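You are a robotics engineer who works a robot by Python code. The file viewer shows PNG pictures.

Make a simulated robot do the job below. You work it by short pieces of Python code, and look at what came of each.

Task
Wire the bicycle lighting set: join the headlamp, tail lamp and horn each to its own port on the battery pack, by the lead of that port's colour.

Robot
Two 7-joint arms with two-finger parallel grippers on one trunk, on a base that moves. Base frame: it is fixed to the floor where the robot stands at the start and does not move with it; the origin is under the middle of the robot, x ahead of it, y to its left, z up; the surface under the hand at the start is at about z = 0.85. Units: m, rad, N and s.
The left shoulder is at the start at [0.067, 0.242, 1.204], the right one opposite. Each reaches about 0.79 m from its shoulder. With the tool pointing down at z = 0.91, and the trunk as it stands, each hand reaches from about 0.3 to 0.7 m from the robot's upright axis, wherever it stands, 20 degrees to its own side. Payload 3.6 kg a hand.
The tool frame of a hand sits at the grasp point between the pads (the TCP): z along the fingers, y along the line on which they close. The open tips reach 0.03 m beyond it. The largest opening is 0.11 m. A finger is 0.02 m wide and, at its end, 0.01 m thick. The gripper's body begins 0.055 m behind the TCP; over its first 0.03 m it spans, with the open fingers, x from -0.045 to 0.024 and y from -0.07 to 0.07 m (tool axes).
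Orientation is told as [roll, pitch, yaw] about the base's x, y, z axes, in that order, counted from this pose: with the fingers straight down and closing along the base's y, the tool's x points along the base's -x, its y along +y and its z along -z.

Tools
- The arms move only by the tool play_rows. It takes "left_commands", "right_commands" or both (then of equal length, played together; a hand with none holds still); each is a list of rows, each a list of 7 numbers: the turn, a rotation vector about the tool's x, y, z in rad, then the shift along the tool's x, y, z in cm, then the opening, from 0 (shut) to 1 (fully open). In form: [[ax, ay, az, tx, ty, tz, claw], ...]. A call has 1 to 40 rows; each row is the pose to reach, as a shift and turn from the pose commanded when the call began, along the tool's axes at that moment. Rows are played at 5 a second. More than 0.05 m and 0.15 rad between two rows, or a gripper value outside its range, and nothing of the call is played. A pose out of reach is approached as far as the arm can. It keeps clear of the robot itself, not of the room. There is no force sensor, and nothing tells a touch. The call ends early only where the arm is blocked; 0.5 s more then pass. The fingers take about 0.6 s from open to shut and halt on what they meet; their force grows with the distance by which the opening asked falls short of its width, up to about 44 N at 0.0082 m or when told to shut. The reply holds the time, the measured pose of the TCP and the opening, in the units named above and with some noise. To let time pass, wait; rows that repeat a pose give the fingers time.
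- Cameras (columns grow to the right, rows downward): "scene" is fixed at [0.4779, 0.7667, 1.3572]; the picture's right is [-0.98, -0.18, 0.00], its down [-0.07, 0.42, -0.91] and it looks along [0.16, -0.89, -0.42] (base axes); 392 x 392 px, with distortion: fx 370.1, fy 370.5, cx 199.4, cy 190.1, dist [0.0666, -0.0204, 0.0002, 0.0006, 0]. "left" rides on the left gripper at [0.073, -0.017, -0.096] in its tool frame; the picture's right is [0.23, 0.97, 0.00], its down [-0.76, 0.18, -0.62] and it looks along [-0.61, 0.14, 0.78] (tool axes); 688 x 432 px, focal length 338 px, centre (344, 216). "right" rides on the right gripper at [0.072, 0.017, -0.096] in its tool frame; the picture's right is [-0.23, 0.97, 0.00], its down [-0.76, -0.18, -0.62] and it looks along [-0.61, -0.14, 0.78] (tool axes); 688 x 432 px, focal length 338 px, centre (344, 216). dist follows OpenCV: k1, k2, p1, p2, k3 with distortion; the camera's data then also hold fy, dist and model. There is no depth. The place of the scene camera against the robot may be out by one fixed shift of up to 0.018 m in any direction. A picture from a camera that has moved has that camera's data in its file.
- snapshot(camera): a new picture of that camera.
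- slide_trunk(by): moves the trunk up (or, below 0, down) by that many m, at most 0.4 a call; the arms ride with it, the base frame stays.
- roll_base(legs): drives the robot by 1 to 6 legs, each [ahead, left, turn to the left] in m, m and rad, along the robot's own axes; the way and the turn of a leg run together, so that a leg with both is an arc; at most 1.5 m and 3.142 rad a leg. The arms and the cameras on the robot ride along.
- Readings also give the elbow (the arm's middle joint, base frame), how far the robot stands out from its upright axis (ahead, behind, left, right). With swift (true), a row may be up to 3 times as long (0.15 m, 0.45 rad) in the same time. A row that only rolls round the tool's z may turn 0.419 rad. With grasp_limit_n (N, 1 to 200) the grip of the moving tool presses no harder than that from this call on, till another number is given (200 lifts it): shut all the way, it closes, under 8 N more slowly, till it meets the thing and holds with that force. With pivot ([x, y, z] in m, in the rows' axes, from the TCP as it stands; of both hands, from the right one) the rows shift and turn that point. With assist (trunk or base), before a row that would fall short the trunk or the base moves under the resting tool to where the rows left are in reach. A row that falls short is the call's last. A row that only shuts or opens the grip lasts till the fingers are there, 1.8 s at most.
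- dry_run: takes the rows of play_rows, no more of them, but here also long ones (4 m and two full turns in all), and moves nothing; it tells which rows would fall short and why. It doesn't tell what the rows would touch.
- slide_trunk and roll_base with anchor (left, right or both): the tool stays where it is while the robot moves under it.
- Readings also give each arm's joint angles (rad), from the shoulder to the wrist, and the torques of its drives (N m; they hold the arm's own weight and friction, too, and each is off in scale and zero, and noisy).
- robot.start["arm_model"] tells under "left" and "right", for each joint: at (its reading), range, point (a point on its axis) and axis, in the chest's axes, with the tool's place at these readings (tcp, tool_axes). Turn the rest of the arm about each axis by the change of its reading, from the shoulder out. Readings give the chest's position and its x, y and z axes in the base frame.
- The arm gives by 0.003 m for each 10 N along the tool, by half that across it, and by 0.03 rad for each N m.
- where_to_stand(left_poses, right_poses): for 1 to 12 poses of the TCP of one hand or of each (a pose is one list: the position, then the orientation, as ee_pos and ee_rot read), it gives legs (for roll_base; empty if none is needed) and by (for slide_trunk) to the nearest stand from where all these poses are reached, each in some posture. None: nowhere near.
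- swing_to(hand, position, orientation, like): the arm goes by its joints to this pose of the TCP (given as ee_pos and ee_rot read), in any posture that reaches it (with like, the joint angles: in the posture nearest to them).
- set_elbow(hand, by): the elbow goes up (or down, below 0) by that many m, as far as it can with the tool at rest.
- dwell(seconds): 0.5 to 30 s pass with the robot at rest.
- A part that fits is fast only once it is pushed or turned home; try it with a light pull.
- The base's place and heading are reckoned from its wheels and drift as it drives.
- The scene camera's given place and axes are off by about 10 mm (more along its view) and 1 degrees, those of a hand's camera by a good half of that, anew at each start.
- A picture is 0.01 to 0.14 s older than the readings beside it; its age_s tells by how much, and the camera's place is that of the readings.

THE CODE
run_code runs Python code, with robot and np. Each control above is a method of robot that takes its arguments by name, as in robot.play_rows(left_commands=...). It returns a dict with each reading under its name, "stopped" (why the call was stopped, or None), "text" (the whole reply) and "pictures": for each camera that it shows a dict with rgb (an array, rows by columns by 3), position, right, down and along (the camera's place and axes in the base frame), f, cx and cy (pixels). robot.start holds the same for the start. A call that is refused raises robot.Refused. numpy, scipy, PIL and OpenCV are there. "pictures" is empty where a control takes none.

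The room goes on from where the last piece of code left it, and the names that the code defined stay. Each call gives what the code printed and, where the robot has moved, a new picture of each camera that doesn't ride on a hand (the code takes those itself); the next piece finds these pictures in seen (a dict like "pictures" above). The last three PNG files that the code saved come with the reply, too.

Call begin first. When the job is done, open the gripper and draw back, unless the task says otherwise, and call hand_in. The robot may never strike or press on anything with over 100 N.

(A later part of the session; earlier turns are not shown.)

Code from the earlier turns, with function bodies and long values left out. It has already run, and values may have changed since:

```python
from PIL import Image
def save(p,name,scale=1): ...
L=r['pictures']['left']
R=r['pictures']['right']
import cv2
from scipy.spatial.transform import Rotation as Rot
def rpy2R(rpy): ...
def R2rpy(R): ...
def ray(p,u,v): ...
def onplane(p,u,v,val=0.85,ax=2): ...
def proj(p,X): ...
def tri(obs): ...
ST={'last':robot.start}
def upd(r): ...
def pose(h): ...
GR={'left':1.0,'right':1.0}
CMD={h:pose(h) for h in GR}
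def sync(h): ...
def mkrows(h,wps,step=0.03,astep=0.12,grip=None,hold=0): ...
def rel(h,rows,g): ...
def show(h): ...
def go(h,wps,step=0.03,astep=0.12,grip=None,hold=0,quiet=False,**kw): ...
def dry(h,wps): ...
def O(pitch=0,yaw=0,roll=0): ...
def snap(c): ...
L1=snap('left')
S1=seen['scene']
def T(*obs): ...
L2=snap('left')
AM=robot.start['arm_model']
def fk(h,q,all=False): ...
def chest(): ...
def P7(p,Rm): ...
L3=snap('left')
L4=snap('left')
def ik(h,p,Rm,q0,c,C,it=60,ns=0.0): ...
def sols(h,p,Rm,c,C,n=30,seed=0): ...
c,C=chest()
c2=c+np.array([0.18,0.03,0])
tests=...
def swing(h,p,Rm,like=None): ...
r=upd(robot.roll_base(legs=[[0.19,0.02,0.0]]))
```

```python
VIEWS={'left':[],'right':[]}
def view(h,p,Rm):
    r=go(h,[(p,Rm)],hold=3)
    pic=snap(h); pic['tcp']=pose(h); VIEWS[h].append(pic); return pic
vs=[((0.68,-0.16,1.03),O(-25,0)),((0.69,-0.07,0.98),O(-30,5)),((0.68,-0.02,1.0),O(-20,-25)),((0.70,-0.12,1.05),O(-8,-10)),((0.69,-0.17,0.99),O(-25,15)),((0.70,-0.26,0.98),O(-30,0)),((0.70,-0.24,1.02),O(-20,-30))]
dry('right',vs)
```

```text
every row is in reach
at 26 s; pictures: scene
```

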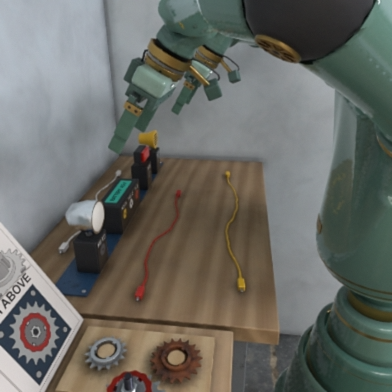

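```python
for p,Rm in vs:
    view('right',p,Rm); print(ST['last']['right_elbow'],ST['last']['right_joint angles'])
def sheet(pics,name,cols=2):
    ims=[p['rgb'] for p in pics]
    while len(ims)%cols: ims.append(np.zeros_like(ims[0]))
    Image.fromarray(np.vstack([np.hstack(ims[i:i+cols]) for i in range(0,len(ims),cols)]).astype(np.uint8)).save(name)
sheet(VIEWS['right'][:4],'a.png');sheet(VIEWS['right'][4:],'b.png')
```

```text
right pos [0.6803, -0.16, 1.0299] rot [0.004, -0.439, 0.001] w 0.1098 err mm [ 0.3  0.  -0.1] t 28.0
[0.49, -0.4265, 1.2261] [1.81, 0.808, -1.71, 2.107, -2.456, 1.637, -2.279]
right pos [0.6907, -0.0695, 0.9819] rot [0.0, -0.521, 0.089] w 0.1098 err mm [0.7 0.5 1.9] t 29.6
[0.5405, -0.3596, 1.1986] [1.7, 0.534, -1.765, 2.0, -2.649, 1.58, -2.112]
right pos [0.68, -0.0201, 1.0015] rot [-0.002, -0.349, -0.434] w 0.1098 err mm [ 0.  -0.1  1.5] t 31.3
[0.5661, -0.2734, 1.2091] [1.731, 0.26, -1.682, 1.744, -2.513, 1.932, -1.84]
right pos [0.701, -0.1176, 1.0521] rot [0.001, -0.143, -0.174] w 0.1098 err mm [1.  2.4 2.1] t 32.9
[0.5333, -0.3654, 1.2344] [1.805, 0.571, -1.6, 1.737, -2.218, 1.876, -2.403]
right pos [0.6907, -0.1676, 0.9915] rot [-0.003, -0.439, 0.262] w 0.1098 err mm [0.7 2.4 1.5] t 34.6
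[0.4784, -0.444, 1.1912] [1.651, 0.871, -1.656, 2.058, -2.449, 1.459, -2.55]
right pos [0.701, -0.2589, 0.9794] rot [0.003, -0.526, -0.002] w 0.1098 err mm [ 1.   1.1 -0.6] t 36.0
[0.4272, -0.4841, 1.1852] [1.593, 1.079, -1.653, 2.068, -2.569, 1.391, -2.41]
right pos [0.7022, -0.2398, 1.0211] rot [0.004, -0.349, -0.524] w 0.1098 err mm [2.2 0.2 1.1] t 37.8
[0.4758, -0.4447, 1.2124] [1.73, 0.88, -1.63, 1.939, -2.505, 1.854, -2.135]
at 38 s; pictures: scene, a.png, b.png
```

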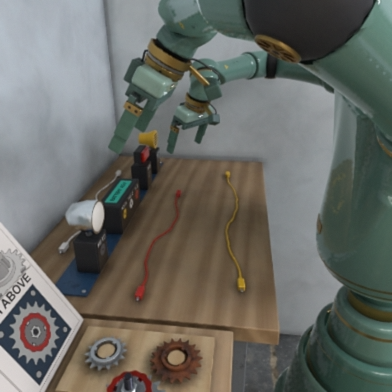

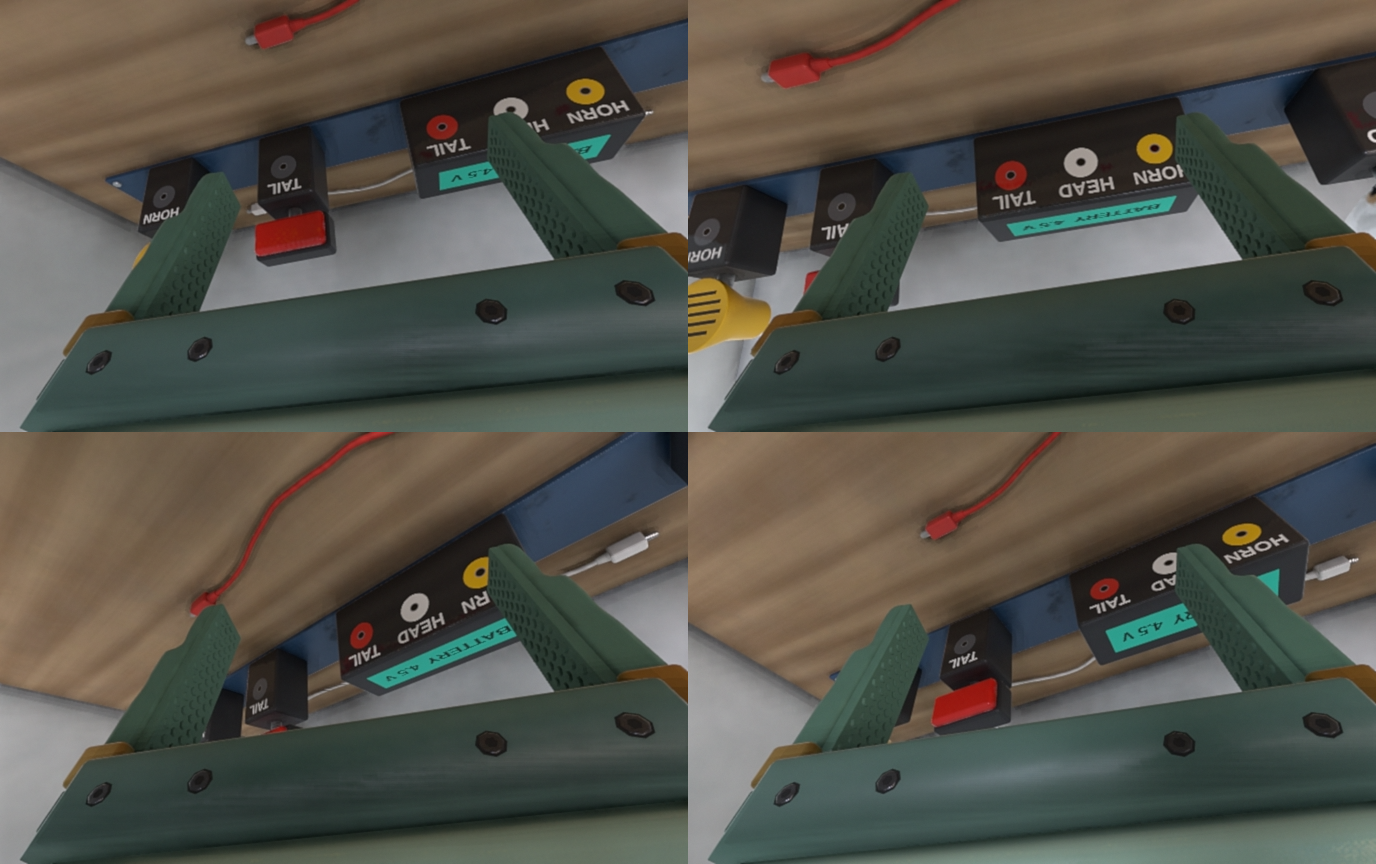

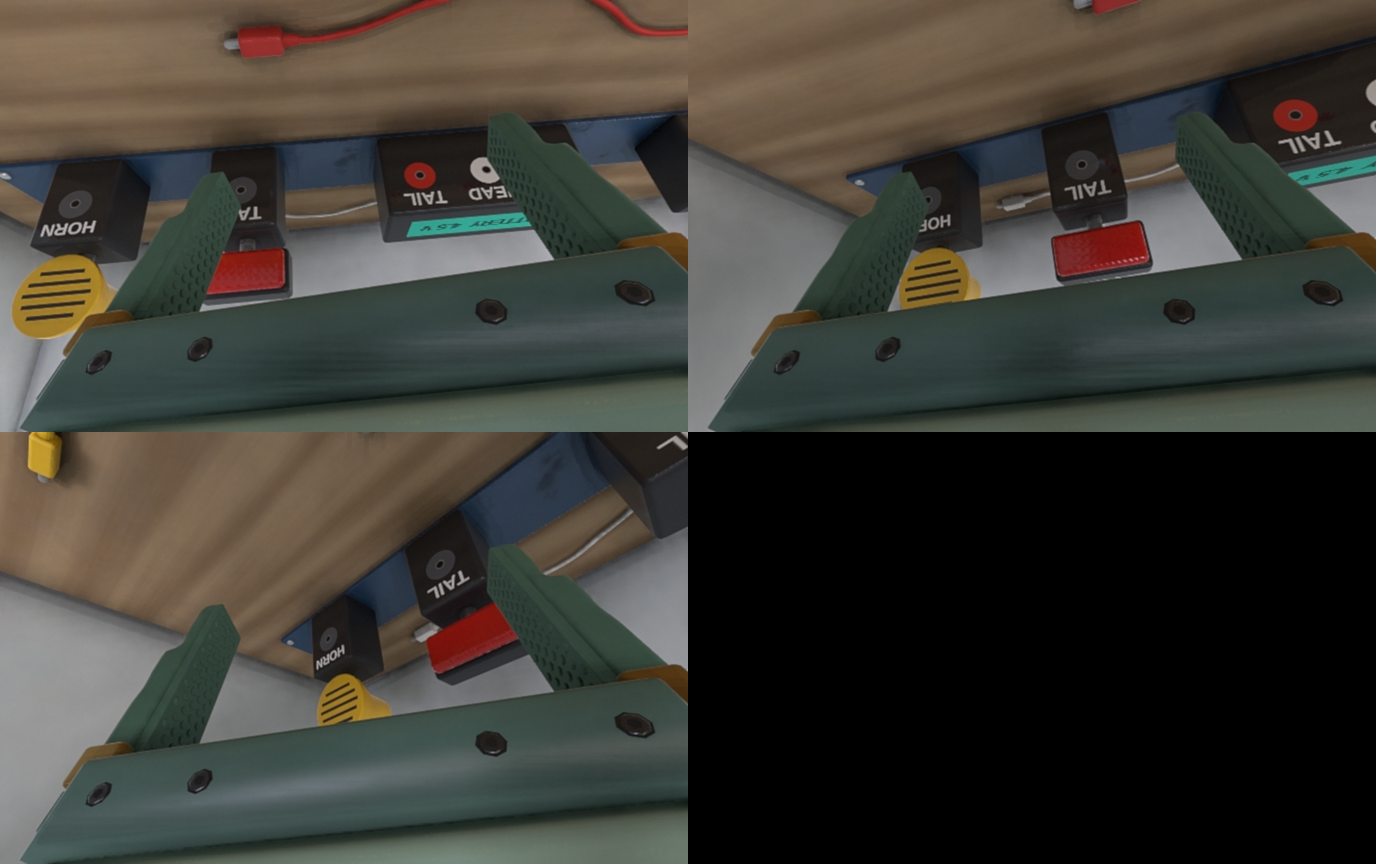

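```python
go('right',[((0.68,-0.20,1.08),O(-20,-30))])
vs=[((0.67,0.17,1.04),O(-25,0)),((0.68,0.12,0.98),O(-30,5)),((0.68,0.10,1.0),O(-20,-25)),((0.69,0.06,1.05),O(-8,-10)),((0.68,0.04,0.99),O(-25,20)),((0.68,0.0,0.98),O(-30,0)),((0.67,0.10,1.02),O(-20,35))]
rr=dry('left',vs)
if 'every row' in rr['text']:
    for p,Rm in vs:
        view('left',p,Rm); print(ST['last']['left_elbow'],ST['last']['left_joint angles'])
    sheet(VIEWS['left'][:4],'a.png');sheet(VIEWS['left'][4:],'b.png')
```

```text
right pos [0.6807, -0.1997, 1.0801] rot [0.005, -0.352, -0.523] w 0.1098 err mm [0.7 0.3 0.1] t 38.8
every row is in reach
left pos [0.6697, 0.172, 1.0409] rot [0.006, -0.437, -0.006] w 0.11 err mm [-0.3  2.   0.9] t 40.4
[0.5021, 0.4329, 1.3033] [2.135, 0.663, -2.047, 2.126, -2.232, 1.388, -2.023]
left pos [0.6813, 0.1195, 0.9794] rot [0.004, -0.523, 0.084] w 0.11 err mm [ 1.3 -0.5 -0.6] t 41.8
[0.5437, 0.3687, 1.2741] [1.972, 0.438, -2.082, 2.033, -2.485, 1.417, -1.709]
left pos [0.6797, 0.1022, 1.0005] rot [-0.003, -0.348, -0.437] w 0.11 err mm [-0.3  2.2  0.5] t 43.5
[0.5352, 0.386, 1.2829] [2.011, 0.501, -2.028, 1.944, -2.063, 1.175, -2.398]
left pos [0.6886, 0.0633, 1.0501] rot [0.002, -0.134, -0.171] w 0.11 err mm [-1.4  3.3  0.1] t 45.0
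[0.5461, 0.3236, 1.3103] [2.073, 0.288, -1.95, 1.646, -1.768, 1.463, -2.456]
left pos [0.6822, 0.0402, 0.9897] rot [0.0, -0.436, 0.345] w 0.11 err mm [ 2.2  0.2 -0.3] t 47.0
[0.5594, 0.27, 1.2883] [2.021, 0.11, -2.065, 1.754, -2.175, 1.473, -1.543]
left pos [0.6813, 0.002, 0.9799] rot [0.008, -0.522, -0.003] w 0.11 err mm [ 1.3  2.  -0.1] t 48.2
[0.5611, 0.2529, 1.2855] [2.009, 0.054, -2.091, 1.782, -2.295, 1.323, -1.646]
left pos [0.6687, 0.1037, 1.0193] rot [0.001, -0.347, 0.613] w 0.11 err mm [-1.3  3.7 -0.7] t 50.1
[0.5437, 0.3217, 1.3114] [2.096, 0.283, -2.051, 1.85, -2.056, 1.559, -1.464]
at 50 s; pictures: scene, a.png, b.png
```

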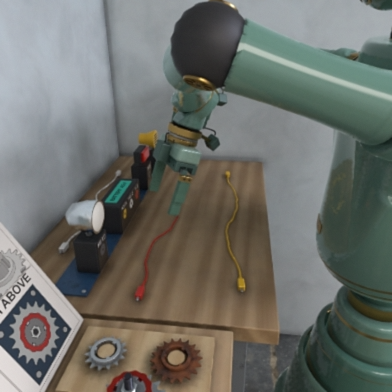

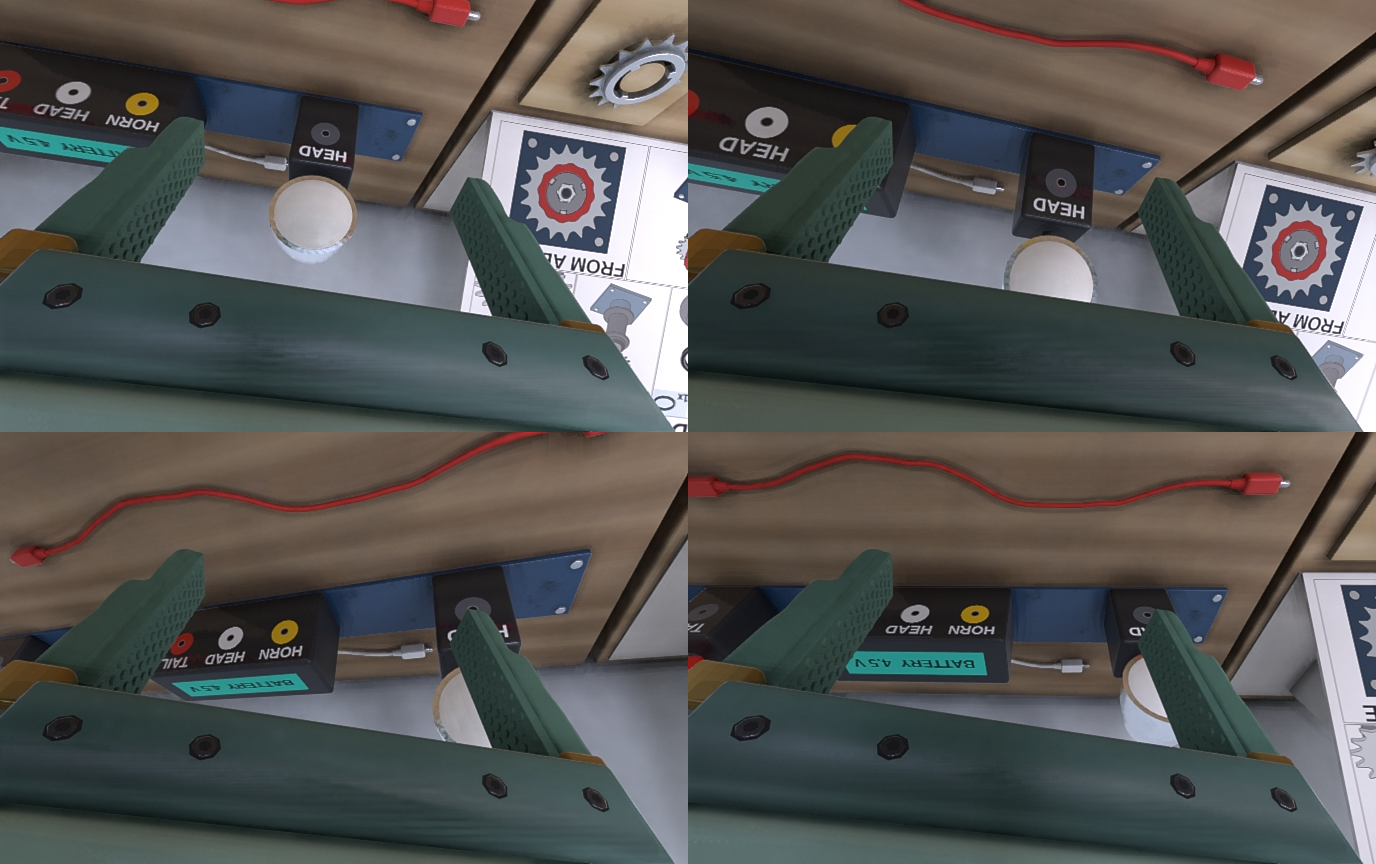

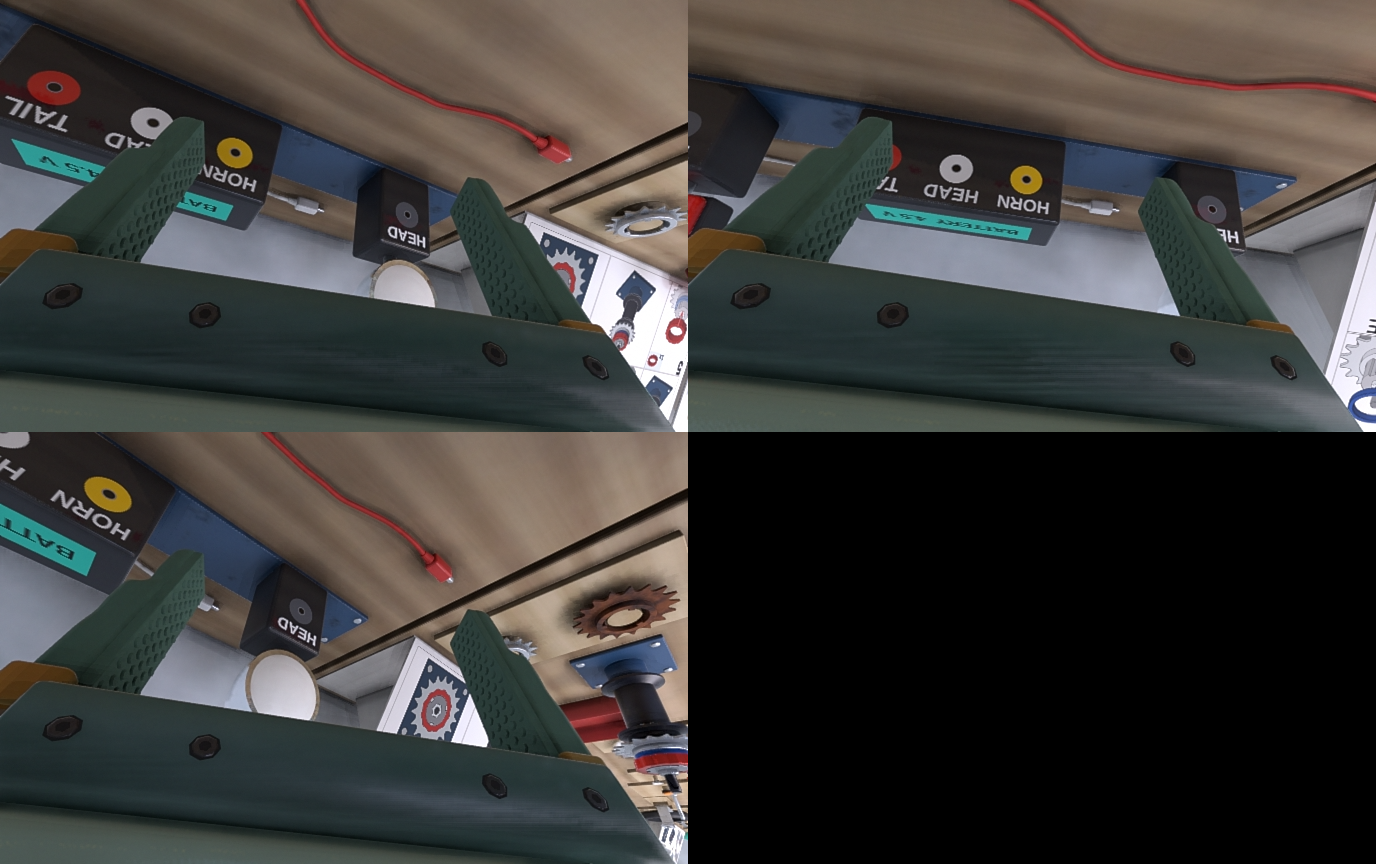

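```python
from scipy.optimize import least_squares
from scipy import ndimage as ndi
def hole(p,u,v,rad=5,bright=False):
    g=p['rgb'].astype(float).max(2)
    if bright: g=-p['rgb'].astype(float).min(2)
    gs=ndi.gaussian_filter(g,1.0)
    u0,v0=int(round(u)),int(round(v))
    w=gs[v0-2:v0+3,u0-2:u0+3]; j=np.unravel_index(w.argmin(),w.shape); v0+=j[0]-2;u0+=j[1]-2
    Z=6; R_=rad+2
    x0=max(u0-R_,0);y0=max(v0-R_,0)
    w=cv2.resize(g[y0:v0+R_+1,x0:u0+R_+1],None,fx=Z,fy=Z,interpolation=cv2.INTER_CUBIC)
    yy,xx=np.mgrid[:w.shape[0],:w.shape[1]]; X=(xx+.5)/Z-.5+x0;Y=(yy+.5)/Z-.5+y0
    d=np.hypot(X-u0,Y-v0); lo=w[d<1.5].mean(); hi=np.percentile(w[(d>rad*0.6)&(d<rad+1)],50)
    m=(w<lo+0.5*(hi-lo))&(d<rad+1); lab,n=ndi.label(m); k=lab.flat[np.argmin(d)]
    if k==0: return None
    m=lab==k
    return X[m].mean(),Y[m].mean()
raw={'right':[dict(bt=(442,126),bo=(585,91),tl=(283,166),hn=(168,196),sR=(118,184)),dict(bt=(1011,175),bh=(1081,162),bo=(1154,148),tl=(841,206),hn=(707,231)),dict(bt=(361,635),bh=(415,607),bo=(480,572),tl=(260,688)),dict(bt=(1104,588),bh=(1166,563),bo=(1242,534),tl=(965,643)),
 dict(bt=(419,175),bh=(487,169),tl=(241,189),hn=(75,203)),dict(bt=(1295,115),tl=(1082,164),hn=(932,199),sR=(860,182)),dict(tl=(440,564),hn=(328,638),sR=(290,642))],
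 'left':[dict(bh=(73,92),bo=(142,103),hl=(325,133),sL=(412,122),sL2=(396,157)),dict(bh=(767,122),hl=(1060,183),sL=(1148,165),sL2=(1119,190)),dict(bt=(181,643),bh=(231,637),bo=(285,632),sL=(577,564),sL2=(560,610)),dict(bh=(915,613),bo=(975,614),sL=(1217,598),sL2=(1206,637)),
 dict(bt=(54,87),bh=(152,123),bo=(235,152),hl=(407,214)),dict(bh=(956,168),bo=(1026,180),hl=(1211,209),sL=(1282,185)),dict(bo=(108,494),hl=(300,610),sL=(358,620))]}
OBS=[]
for h in raw:
    for i,d in enumerate(raw[h]):
        for k,(u,v) in d.items():
            u%=688;v%=432
            f=hole(VIEWS[h][i],u,v,bright=k[0]=='s')
            if f is None: print('none',h,i,k); continue
            if np.hypot(f[0]-u,f[1]-v)>1.5: print('far',h,i,k,f,u,v)
            OBS.append((h,i,k,f[0],f[1]))
names=sorted({o[2] for o in OBS})
def corr(p,d):
    M=np.array([p['right'],p['down'],p['along']]).T
    M=Rot.from_matrix(M).as_matrix()
    M2=M@Rot.from_rotvec(d[3:6]).as_matrix()
    q=dict(p); q['position']=np.array(p['position'])+M@d[:3]; q['right'],q['down'],q['along']=M2.T
    q['cx']=p['cx']-0.5;q['cy']=p['cy']-0.5
    if len(d)>6: q['f']=p['f']*(1+d[6])
    return q
X0=np.array([tri([(VIEWS[h][i],u,v) for h,i,k,u,v in OBS if k==n])[0] for n in names])
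def res(x,full=False):
    D={'left':x[:7],'right':x[7:14]};X=x[14:].reshape(-1,3)
    e=np.array([proj(corr(VIEWS[h][i],D[h]),X[names.index(k)])-(u,v) for h,i,k,u,v in OBS])
    if full: return e
    pri=np.array([.005]*3+[.01]*3+[.003])
    return np.r_[e.ravel()/0.6,x[:7]/pri,x[7:14]/pri]
s=least_squares(res,np.r_[np.zeros(14),X0.ravel()],x_scale=0.001)
e=res(s.x,True); print('rms',e.std(),'before',res(np.r_[np.zeros(14),X0.ravel()],True).std())
DL={'left':s.x[:7],'right':s.x[7:14]}; PT=dict(zip(names,s.x[14:].reshape(-1,3)))
sd=np.sqrt(np.diag(np.linalg.inv(s.jac.T@s.jac)))
print(DL,sd[:14]); 
for n in names: print(n,PT[n])
for o,ee in zip(OBS,e): print(o[:3],np.round(ee,1),end='; ')
```

```text
none right 0 hn
far right 0 sR (np.float64(116.37211055276381), np.float64(184.06876046901175)) 118 184
far right 3 bh (np.float64(480.2200342465753), np.float64(130.3623002283105)) 478 131
far right 5 hn (np.float64(239.84499136442142), np.float64(199.47538860103626)) 244 199
far left 1 sL2 (np.float64(430.49095337508703), np.float64(191.61864996520532)) 431 190
far left 3 sL2 (np.float64(518.2974550325297), np.float64(208.07988901645624)) 518 205
rms 0.9324159361387033 before 2.3099261066619796
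{'left': array([ 0.0045,  0.0008, -0.0018,  0.0143, -0.0066, -0.0031,  0.002 ]), 'right': array([-0.0033,  0.0048,  0.0011,  0.0074, -0.0033, -0.0096, -0.0029])} [0.0008 0.0012 0.0009 0.0027 0.0024 0.0015 0.0026 0.0009 0.0014 0.0009
 0.0034 0.0028 0.0015 0.0029]
bh [ 0.8075 -0.04    0.8986]
bo [0.8029 0.015  0.8993]
bt [ 0.8096 -0.0944  0.8996]
hl [0.7928 0.1711 0.8984]
hn [ 0.8257 -0.3667  0.9017]
sL [0.8004 0.2533 0.855 ]
sL2 [0.8476 0.2538 0.8631]
sR [ 0.8417 -0.4443  0.8614]
tl [ 0.8188 -0.2388  0.9004]
('right', 0, 'bt') [-0.8 -0.8]; ('right', 0, 'bo') [-1.3 -0.1]; ('right', 0, 'tl') [-0.8 -0.8]; ('right', 0, 'sR') [-0.3 -0.8]; ('right', 1, 'bt') [-0.6 -0.2]; ('right', 1, 'bh') [-1.4 -0.1]; ('right', 1, 'bo') [-1.  0.]; ('right', 1, 'tl') [-0.4  0.2]; ('right', 1, 'hn') [-0.5  0.4]; ('right', 2, 'bt') [0.7 0.8]; ('right', 2, 'bh') [0.7 0.9]; ('right', 2, 'bo') [0.2 1.1]; ('right', 2, 'tl') [0.8 1.1]; ('right', 3, 'bt') [ 1.1 -1.7]; ('right', 3, 'bh') [ 0.7 -0.8]; ('right', 3, 'bo') [ 1.4 -1.4]; ('right', 3, 'tl') [ 0.5 -1.3]; ('right', 4, 'bt') [1.1 0.6]; ('right', 4, 'bh') [-0.2  1.1]; ('right', 4, 'tl') [0.5 0.1]; ('right', 4, 'hn') [ 0.7 -0.6]; ('right', 5, 'bt') [-1.   0.5]; ('right', 5, 'tl') [-0.6  0.2]; ('right', 5, 'hn') [-0.7  0.1]; ('right', 5, 'sR') [0.2 0.1]; ('right', 6, 'tl') [0.4 0.3]; ('right', 6, 'hn') [0.6 0.2]; ('right', 6, 'sR') [0.3 0.7]; ('left', 0, 'bh') [ 0.7 -0.2]; ('left', 0, 'bo') [-0.4 -0.2]; ('left', 0, 'hl') [0.4 0.3]; ('left', 0, 'sL') [0.4 0.2]; ('left', 0, 'sL2') [0.4 0.1]; ('left', 1, 'bh') [-1.7 -0.5]; ('left', 1, 'hl') [-0.7  0.1]; ('left', 1, 'sL') [-0.9 -0.1]; ('left', 1, 'sL2') [1.5 2.2]; ('left', 2, 'bt') [-0.5 -0.2]; ('left', 2, 'bh') [-0.  0.]; ('left', 2, 'bo') [-0.8  0.3]; ('left', 2, 'sL') [-0.3  0.4]; ('left', 2, 'sL2')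 [2.  0.4]; ('left', 3, 'bh') [1.2 0.2]; ('left', 3, 'bo') [0.5 0.2]; ('left', 3, 'sL') [0.3 0.8]; ('left', 3, 'sL2') [-5.  -2.3]; ('left', 4, 'bt') [-0.2  0.4]; ('left', 4, 'bh') [0.3 0.7]; ('left', 4, 'bo') [-1.3  0.7]; ('left', 4, 'hl') [-0.8  0.8]; ('left', 5, 'bh') [ 0.6 -1.5]; ('left', 5, 'bo') [ 0.2 -1.1]; ('left', 5, 'hl') [ 1.  -0.9]; ('left', 5, 'sL') [ 1.1 -0.7]; ('left', 6, 'bo') [1.5 0.5]; ('left', 6, 'hl') [ 0.1 -0.4]; ('left', 6, 'sL') [-0.1 -0.6];
at 50 s; pictures: none, as the robot has not moved
```

```python
OBS=[o for o in OBS if o[2]!='sL2' and o[:3]!=('right',5,'hn') and o[:3]!=('right',3,'bh')]
names=sorted({o[2] for o in OBS}); X0=np.array([PT[n] for n in names])
s=least_squares(res,np.r_[np.zeros(14),X0.ravel()],x_scale=0.001)
print(res(s.x,True).std()); DL={'left':s.x[:7],'right':s.x[7:14]}; PT=dict(zip(names,s.x[14:].reshape(-1,3))); print(DL)
for n in names: print(n,PT[n])
from PIL import ImageDraw
def crop(p,u,v,w=60,hh=45,Z=6,marks=(),lines=(),gain=1.0):
    u0=int(round(u-w));v0=int(round(v-hh))
    a=np.clip(255*(p['rgb']/255.)**(1/gain),0,255).astype(np.uint8)
    im=Image.fromarray(a).crop((u0,v0,u0+2*w,v0+2*hh)).resize((2*w*Z,2*hh*Z),Image.BICUBIC)
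    d=ImageDraw.Draw(im); f=lambda a,b:((a-u0+.5)*Z,(b-v0+.5)*Z)
    st=10 if w<=80 else 20
    for x in range((u0//st+1)*st,u0+2*w,st):
        X=f(x,0)[0]; d.line([X,0,X,8],fill=(0,255,255)); d.text((X-8,9),str(x),fill=(0,255,255))
        for y in range((v0//st+1)*st,v0+2*hh,st):
            Y=f(0,y)[1]; d.rectangle([X-.5,Y-.5,X+.5,Y+.5],fill=(0,255,255))
    for y in range((v0//st+1)*st,v0+2*hh,st):
        Y=f(0,y)[1]; d.line([0,Y,8,Y],fill=(0,255,255)); d.text((10,Y-5),str(y),fill=(0,255,255))
    for m in marks:
        X,Y=f(*m); d.line([X-5,Y,X+5,Y],fill=(0,255,0)); d.line([X,Y-5,X,Y+5],fill=(0,255,0))
    for a,b in lines: d.line([*f(*a),*f(*b)],fill=(0,255,0))
    return im
def tile(ims,name,cols=2):
    W=max(i.width for i in ims);H=max(i.height for i in ims);rows=(len(ims)+cols-1)//cols
    o=Image.new('RGB',(W*cols,H*rows))
    for k,i in enumerate(ims): o.paste(i,((k%cols)*W,(k//cols)*H))
    o.save(name)
VR=[corr(p,DL['right']) for p in VIEWS['right']];VL=[corr(p,DL['left']) for p in VIEWS['left']]
tile([crop(VR[4],262,42,50,35,7),crop(VR[1],104,70,50,35,7),crop(VL[3],572,52,50,35,7),crop(VL[1],544,72,50,35,7)],'a.png')
def tipmarks(p,w):
    P,Rm=p['tcp']; return [proj(p,P+Rm@np.array([x,s*w/2,z])) for x in(-.01,.01) for s in(-1,1) for z in (0.03,0)]
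tile([crop(VR[4],220,200,50,40,6,tipmarks(VR[4],.11),gain=1.5),crop(VR[4],505,140,50,40,6,tipmarks(VR[4],.11),gain=1.5),crop(VL[0],190,145,50,40,6,tipmarks(VL[0],.11),gain=1.5),crop(VL[0],470,205,50,40,6,tipmarks(VL[0],.11),gain=1.5)],'b.png')
```

```text
0.7109926585872741
{'left': array([ 0.0032, -0.0002, -0.0013,  0.0124,  0.0003, -0.0031, -0.0021]), 'right': array([-0.0026,  0.0037,  0.0014,  0.0057, -0.0044, -0.0093, -0.0022])}
bh [ 0.8077 -0.0395  0.8978]
bo [0.8033 0.0154 0.8983]
bt [ 0.81   -0.094   0.8988]
hl [0.7917 0.1714 0.8983]
hn [ 0.8271 -0.3679  0.9001]
sL [0.7989 0.2542 0.8551]
sR [ 0.8417 -0.4439  0.8609]
tl [ 0.8189 -0.2384  0.8997]
at 50 s; pictures: a.png, b.png
```

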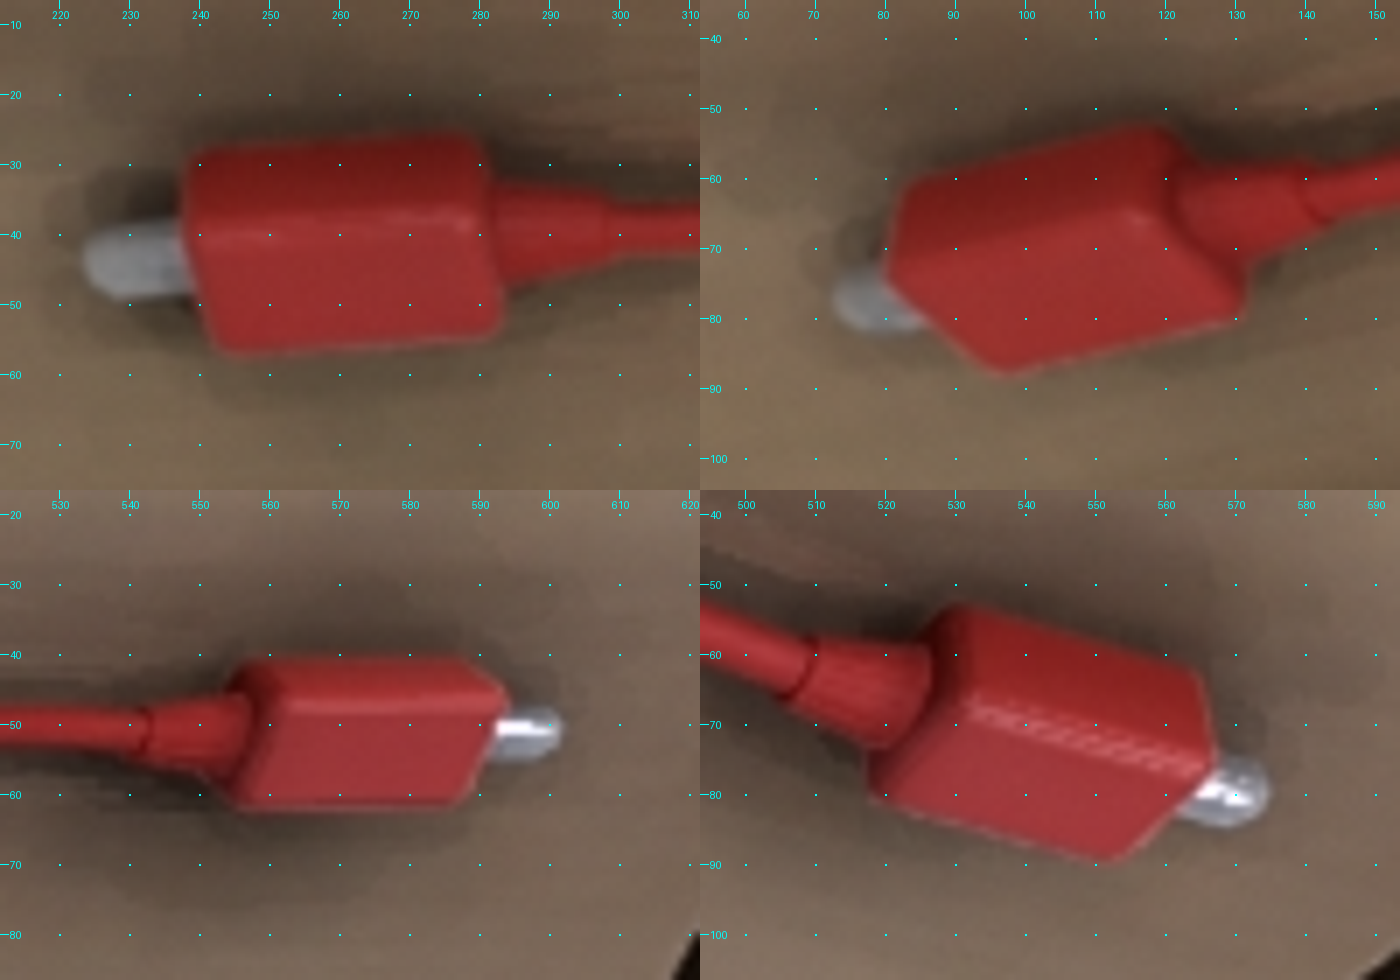

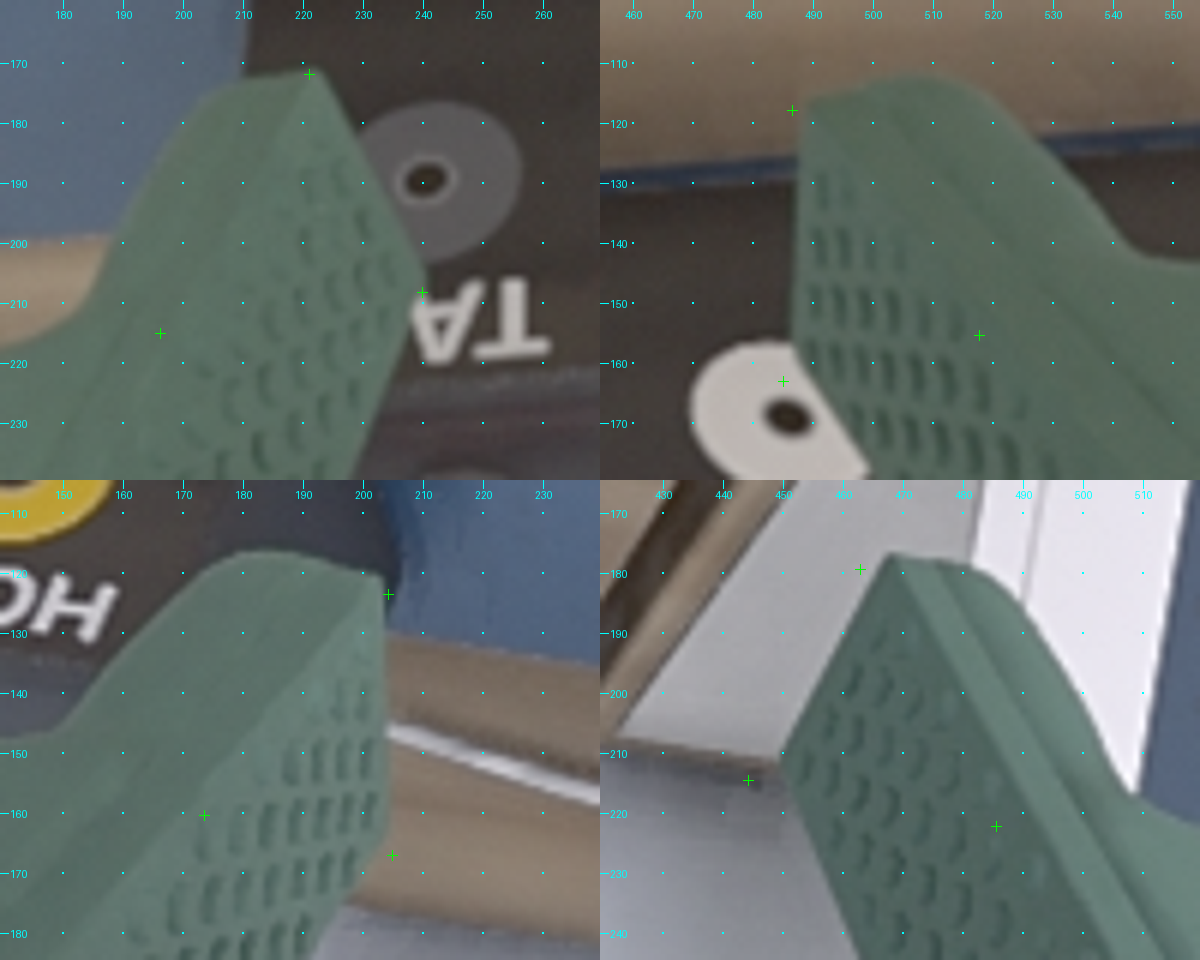

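```python
TIPS={'right':[((.01,-.055,.03),(222.5,170.8)),((-.01,-.055,.03),(240.8,206)),((.01,.055,.03),(488,116.3)),((-.01,.055,.03),(486.3,158))],
      'left':[((.01,-.055,.03),(203,120.5)),((-.01,-.055,.03),(204.2,163)),((.01,.055,.03),(467.5,176.5)),((-.01,.055,.03),(449.5,211))]}
# nominal mount in the tool frame, averaged over the views
MOUNT={}
for h in VIEWS:
    ps=[p['tcp'][1].T@(p['position']-p['tcp'][0]) for p in VIEWS[h]]
    Ms=Rot.from_matrix([p['tcp'][1].T@np.array([p['right'],p['down'],p['along']]).T for p in VIEWS[h]])
    MOUNT[h]=(np.mean(ps,0),Ms.mean().as_matrix()); print(h,np.mean(ps,0),np.std(ps,0),(Ms.mean().inv()*Ms).as_rotvec().std(0))
def toolcam(h,d=None):
    t,M=MOUNT[h]; p=dict(position=t,right=M[:,0],down=M[:,1],along=M[:,2],f=VIEWS[h][0]['f'],cx=344.,cy=216.)
    return corr(p,DL[h] if d is None else d)
def res2(x,full=False):
    D={'left':x[:7],'right':x[7:14]};X=x[14:14+3*len(names)].reshape(-1,3)
    V=x[14+3*len(names):-2].reshape(-1,6); hw,dz=x[-2:]
    cams={}
    for j,(h,i) in enumerate([(h,i) for h in VIEWS for i in range(7)]):
        cams[h,i]=corr(VIEWS[h][i],D[h]+np.r_[V[j],0])
    e=np.array([proj(cams[h,i],X[names.index(k)])-(u,v) for h,i,k,u,v in OBS])
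    et=np.array([proj(toolcam(h,D[h]),np.array(P)+[np.sign(P[0])*hw,0,dz])-uv for h in TIPS for P,uv in TIPS[h]])
    if full: return e,et,V
    pri=np.array([.005]*3+[.01]*3+[.002])
    zs=X[[names.index(k) for k in('bh','bo','bt','hl','hn','tl')],2]
    return np.r_[e.ravel()/0.3,et.ravel()/0.7,x[:7]/pri,x[7:14]/pri,(V/np.array([.0004]*3+[.0015]*3)).ravel(),hw/.001,dz/.001,(zs-zs.mean())/0.0007]
s2=least_squares(res2,np.r_[s.x,np.zeros(14*6+2)],x_scale=0.001)
e,et,V=res2(s2.x,True); print(e.std(),et.round(1),V.std(0),s2.x[-2:])
DL={'left':s2.x[:7],'right':s2.x[7:14]}; PT=dict(zip(names,s2.x[14:14+3*len(names)].reshape(-1,3))); print(DL)
for n in names: print(n,PT[n])
VR=[corr(p,DL['right']+np.r_[V[7+i],0]) for i,p in enumerate(VIEWS['right'])];VL=[corr(p,DL['left']+np.r_[V[i],0]) for i,p in enumerate(VIEWS['left'])]
A=np.array([PT[k] for k in('bh','bo','bt','hl','hn','tl')]); pf=np.polyfit(A[:,1],A[:,0],1); print('yaw',np.degrees(np.arctan(-pf[0])),A[:,0]-np.polyval(pf,A[:,1]))
```

```text
left [ 0.0721 -0.0168 -0.0962] [0.0004 0.0011 0.0007] [0.0012 0.0014 0.0011]
right [ 0.0732  0.0172 -0.0947] [0.0009 0.0007 0.0007] [0.0009 0.0019 0.002 ]
0.14031288096874758 [[-0.1  0.3]
 [-0.4 -0.4]
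 [ 0.2 -0.4]
 [ 0.3  0.7]
 [ 0.4  0.3]
 [ 0.3  0. ]
 [-0.5 -0.1]
 [-0.6 -0.3]] [0.0003 0.0003 0.0003 0.001  0.0014 0.0007] [-0.0005 -0.0011]
{'left': array([ 0.0034,  0.0015,  0.0009,  0.0149, -0.0061,  0.0001, -0.0013]), 'right': array([-0.0038,  0.0035,  0.0008,  0.0019, -0.0005, -0.0055,  0.0005])}
bh [ 0.8073 -0.0398  0.8995]
bo [0.8034 0.0152 0.8996]
bt [ 0.8107 -0.0943  0.8996]
hl [0.7928 0.1698 0.8996]
hn [ 0.8282 -0.3682  0.9   ]
sL [0.8001 0.2514 0.857 ]
sR [ 0.8446 -0.4463  0.8591]
tl [ 0.82   -0.2388  0.8998]
yaw 3.7560174641183846 [ 0.0003  0.0001  0.0002 -0.0004 -0.0002  0.    ]
at 50 s; pictures: none, as the robot has not moved
```

```python
def boxpts(c,Rm,dims):
    return np.array([c+Rm@(np.array([a,b,d])*dims/2) for a in(-1,1) for b in(-1,1) for d in(-1,1)])
EDG=[(0,1),(2,3),(4,5),(6,7),(0,2),(1,3),(4,6),(5,7),(0,4),(1,5),(2,6),(3,7)]
def pluglines(p,c,Rm,dims,pin=0.009):
    q=[proj(p,X) for X in boxpts(c,Rm,dims)]
    return [(q[a],q[b]) for a,b in EDG]+[(proj(p,c+Rm[:,0]*dims[0]/2),proj(p,c+Rm[:,0]*(dims[0]/2+pin)))]
Rz=lambda a:Rot.from_euler('z',a).as_matrix()
# corners: (along pin, left of pin, up)
oR=[(VR[4],(1,1,-1),(238.3,27.5)),(VR[4],(-1,1,-1),(280,25)),(VR[4],(1,1,1),(237.3,39.5)),(VR[4],(-1,1,1),(281.5,37)),(VR[4],(1,-1,1),(242,57.5)),(VR[4],(-1,-1,1),(283.5,55)),
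    (VR[1],(1,1,-1),(82.5,60.5)),(VR[1],(-1,1,-1),(120,51.5)),(VR[1],(1,1,1),(79.5,74.5)),(VR[1],(-1,1,1),(117.5,65.5)),(VR[1],(1,-1,1),(96,89)),(VR[1],(-1,-1,1),(132.5,79.5))]
oR=[(p,(a,-b,d),uv) for p,(a,b,d),uv in oR]
oL=[(VL[3],(-1,1,-1),(556.5,40.3)),(VL[3],(1,1,-1),(588,40)),(VL[3],(1,1,1),(595,46.5)),(VL[3],(-1,1,1),(561.5,47)),(VL[3],(1,-1,1),(587.5,62)),(VL[3],(-1,-1,1),(555,62.5)),
    (VL[1],(-1,1,-1),(529.5,52)),(VL[1],(1,1,-1),(564.5,62)),(VL[1],(1,1,1),(567.5,77)),(VL[1],(-1,1,1),(531.5,67)),(VL[1],(1,-1,1),(552.5,90.5)),(VL[1],(-1,-1,1),(516.5,80.5))]
def rb(x):
    dims=x[:3];e=[]
    for o,y in((oR,x[3:7]),(oL,x[7:11])):
        for p,sg,uv in o: e+=list(proj(p,y[:3]+Rz(y[3])@(np.array(sg)*dims/2))-uv)
    return np.array(e)
sb=least_squares(rb,[.025,.016,.012,.71,-.2,.86,-1.5,.69,.235,.86,1.5],x_scale=0.001); print(sb.x,np.degrees(sb.x[[6,10]]),sb.fun.std())
DIM=sb.x[:3]; cR,aR,cL,aL=sb.x[3:6],sb.x[6],sb.x[7:10],sb.x[10]
ims=[]
for p,c_,a_ in[(VR[4],cR,aR),(VR[0],cR,aR),(VR[3],cR,aR),(VL[3],cL,aL),(VL[4],cL,aL),(VL[6],cL,aL)]:
    u,v=proj(p,c_); ims.append(crop(p,u,v,35,28,7,lines=pluglines(p,c_,Rz(a_),DIM)))
tile(ims,'a.png',3)
u,v=proj(VL[4],PT['bt']);u2,v2=proj(VR[5],PT['tl'])
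circ=lambda p,X,r:[proj(p,X+r*np.array([-0.065*np.cos(t),np.cos(t),np.sin(t)])) for t in np.arange(0,6.28,0.785)]
tile([crop(VL[4],u,v,32,26,10,circ(VL[4],PT['bt'],0.003)+circ(VL[4],PT['bt'],0.012),gain=1.5),crop(VR[5],u2,v2,32,26,10,circ(VR[5],PT['tl'],0.003)+circ(VR[5],PT['tl'],0.012),gain=1.8)],'b.png')
```

```text
[ 0.0247  0.0117  0.0113  0.7219 -0.2076  0.8564 -1.5173  0.6919  0.2357
  0.8573  1.6295] [-86.9368  93.3636] 0.5300308035880462
at 50 s; pictures: a.png, b.png
```

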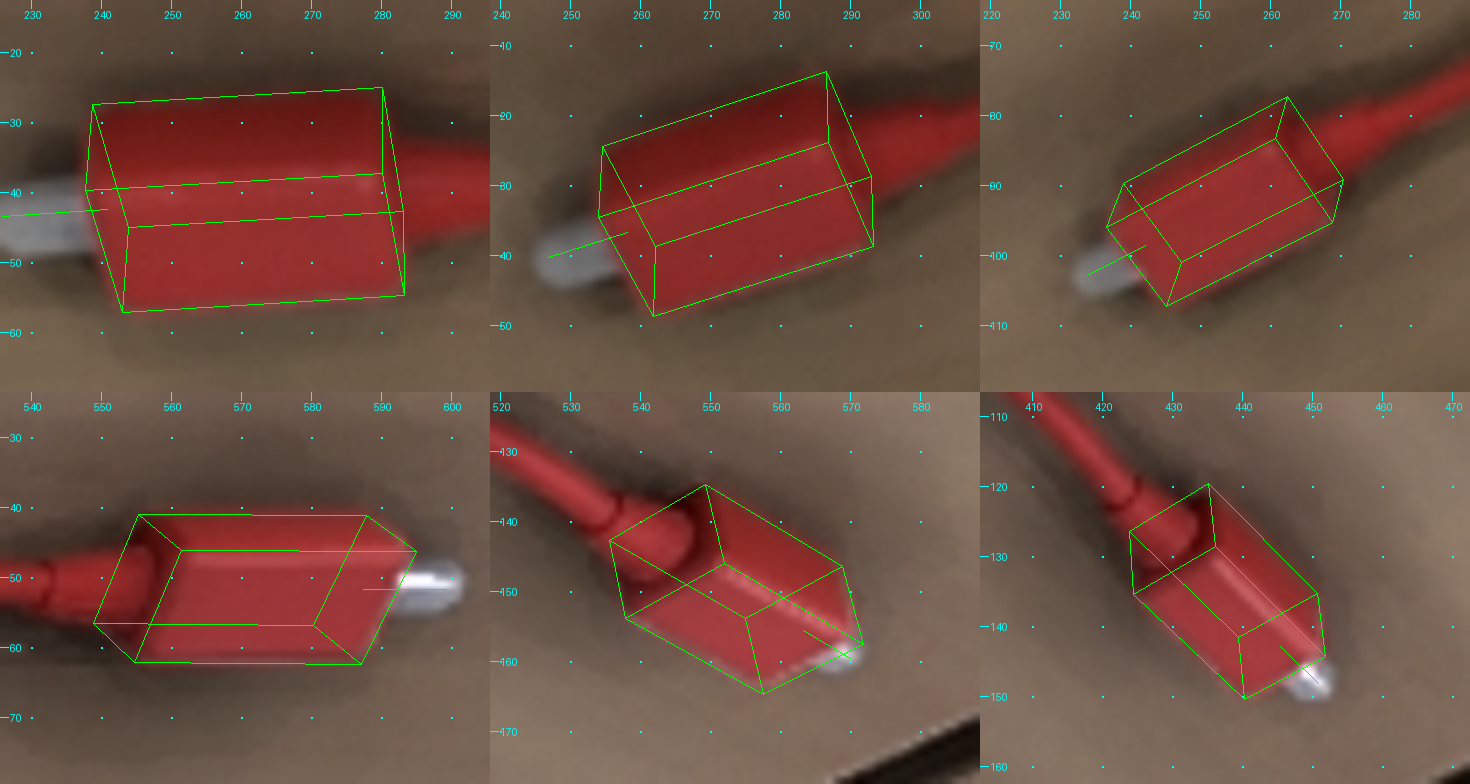

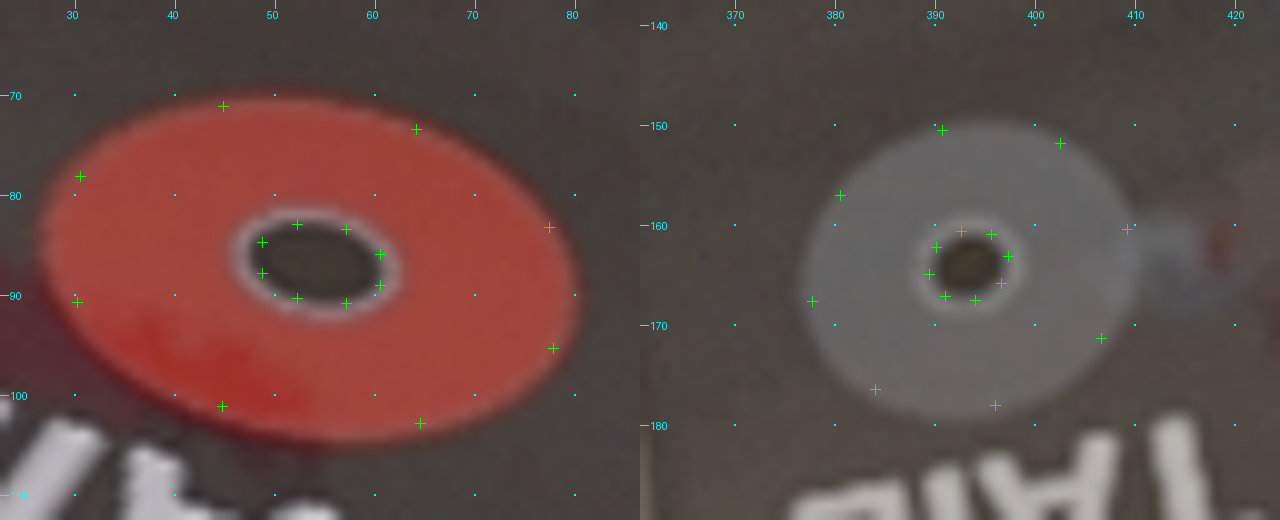

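```python
DIM=np.array([.025,.012,.0118]); TILT=30; ZP=0.857; PYAW=3.76
def cam(h):
    p=snap(h); q=corr(p,DL[h]); q['tcp']=pose(h); return q
def gpose(c,yaw,dz=0,tilt=None):
    a=np.array([np.cos(np.radians(yaw)),np.sin(np.radians(yaw)),0])
    return np.array([c[0],c[1],ZP])-0.015*a+np.array([0,0,0.0268+dz]),O(-(tilt or TILT),yaw)
def st(h):
    r=ST['last']; print(h,'elbow',r[h+'_elbow'],'q',r[h+'_joint angles'],'chest',r['chest position'])
go('left',[((0.62,0.2,1.10),O(-25,0))])
wp=[gpose(cR,-87,0.10),gpose(cR,-87,0.04)]
rr=dry('right',wp+[gpose(cR,-87)])
if 'every row' in rr['text']:
    go('right',wp,grip=0.33,hold=2); st('right')
    p=cam('right'); u,v=proj(p,cR); save(p,'a.png',1.5); crop(p,u,v,70,50,8,lines=pluglines(p,cR,Rz(aR),DIM)).save('b.png')
```

```text
left pos [0.6203, 0.201, 1.1008] rot [-0.003, -0.436, -0.003] w 0.11 err mm [0.3 1.  0.8] t 51.8
every row is in reach
right pos [0.7216, -0.1918, 0.9245] rot [0.004, -0.526, -1.52] w 0.037 err mm [0.5 0.8 0.7] t 54.5
right elbow [0.5566, -0.3135, 1.1855] q [1.663, 0.391, -1.901, 1.433, -2.532, 2.056, -1.236] chest [0.2367, 0.0194, 1.2087]
at 55 s; pictures: scene, a.png, b.png
```

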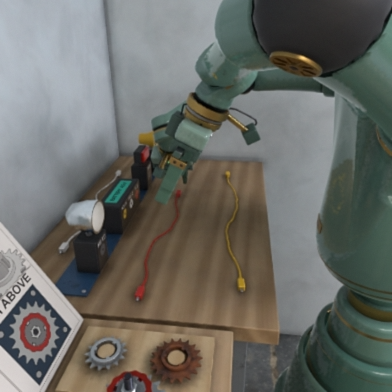

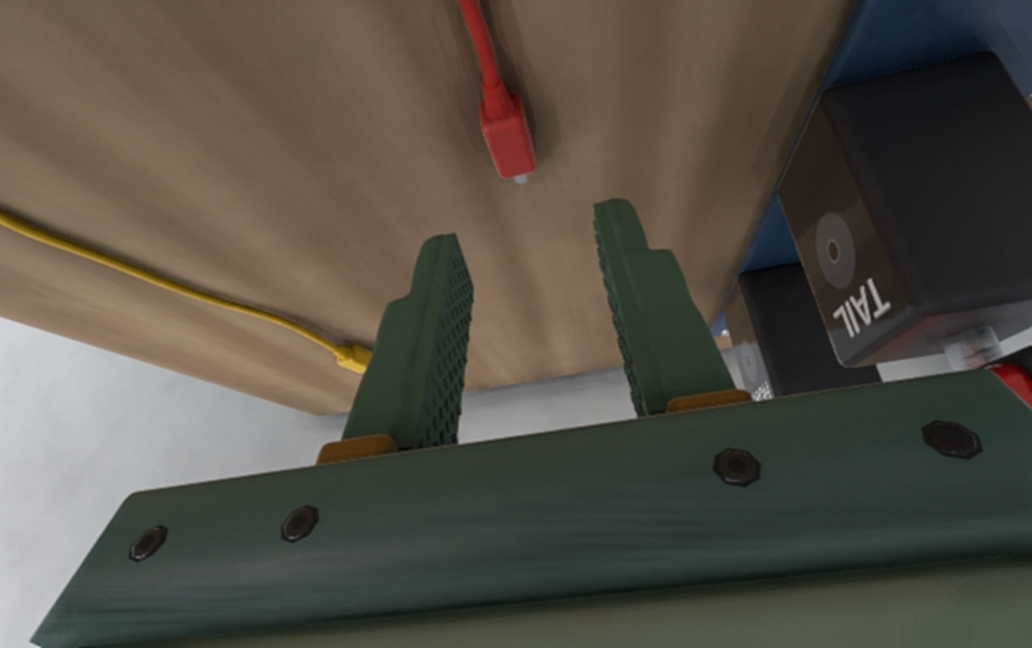

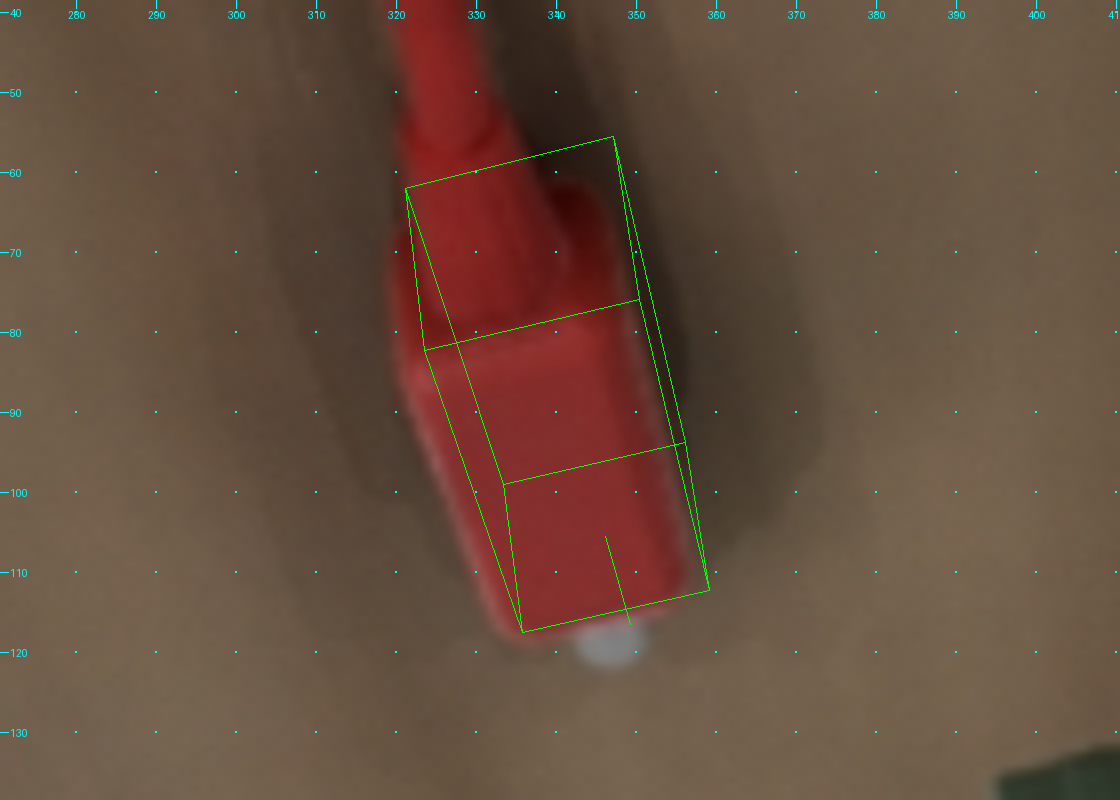

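```python
cR2=cR+np.array([-0.001,-0.0005,0.0005])
go('right',[gpose(cR2,-87,0.008)],step=0.015,hold=2)
p=cam('right'); u,v=proj(p,cR2); i1=crop(p,u,v,70,50,5,lines=pluglines(p,cR2,Rz(aR),DIM))
print(ST['last']['right_joint torques'])
go('right',[gpose(cR2,-87,0.0)],step=0.004,hold=2)
print(ST['last']['right_joint torques'])
p=cam('right'); u,v=proj(p,cR2); i2=crop(p,u,v,70,50,5,lines=pluglines(p,cR2,Rz(aR),DIM)); tile([i1,i2],'b.png')
```

```text
right pos [0.721, -0.192, 0.8923] rot [0.004, -0.523, -1.519] w 0.037 err mm [0.9 1.1 0.5] t 56.2
[17.82, -0.08, 6.29, 0.31, -0.28, 0.08, -0.02]
right pos [0.7208, -0.1931, 0.884] rot [0.006, -0.523, -1.519] w 0.037 err mm [ 0.7 -0.   0.2] t 57.1
[17.33, 0.1, 6.28, 0.51, -0.34, 0.04, 0.03]
at 57 s; pictures: scene, b.png
```

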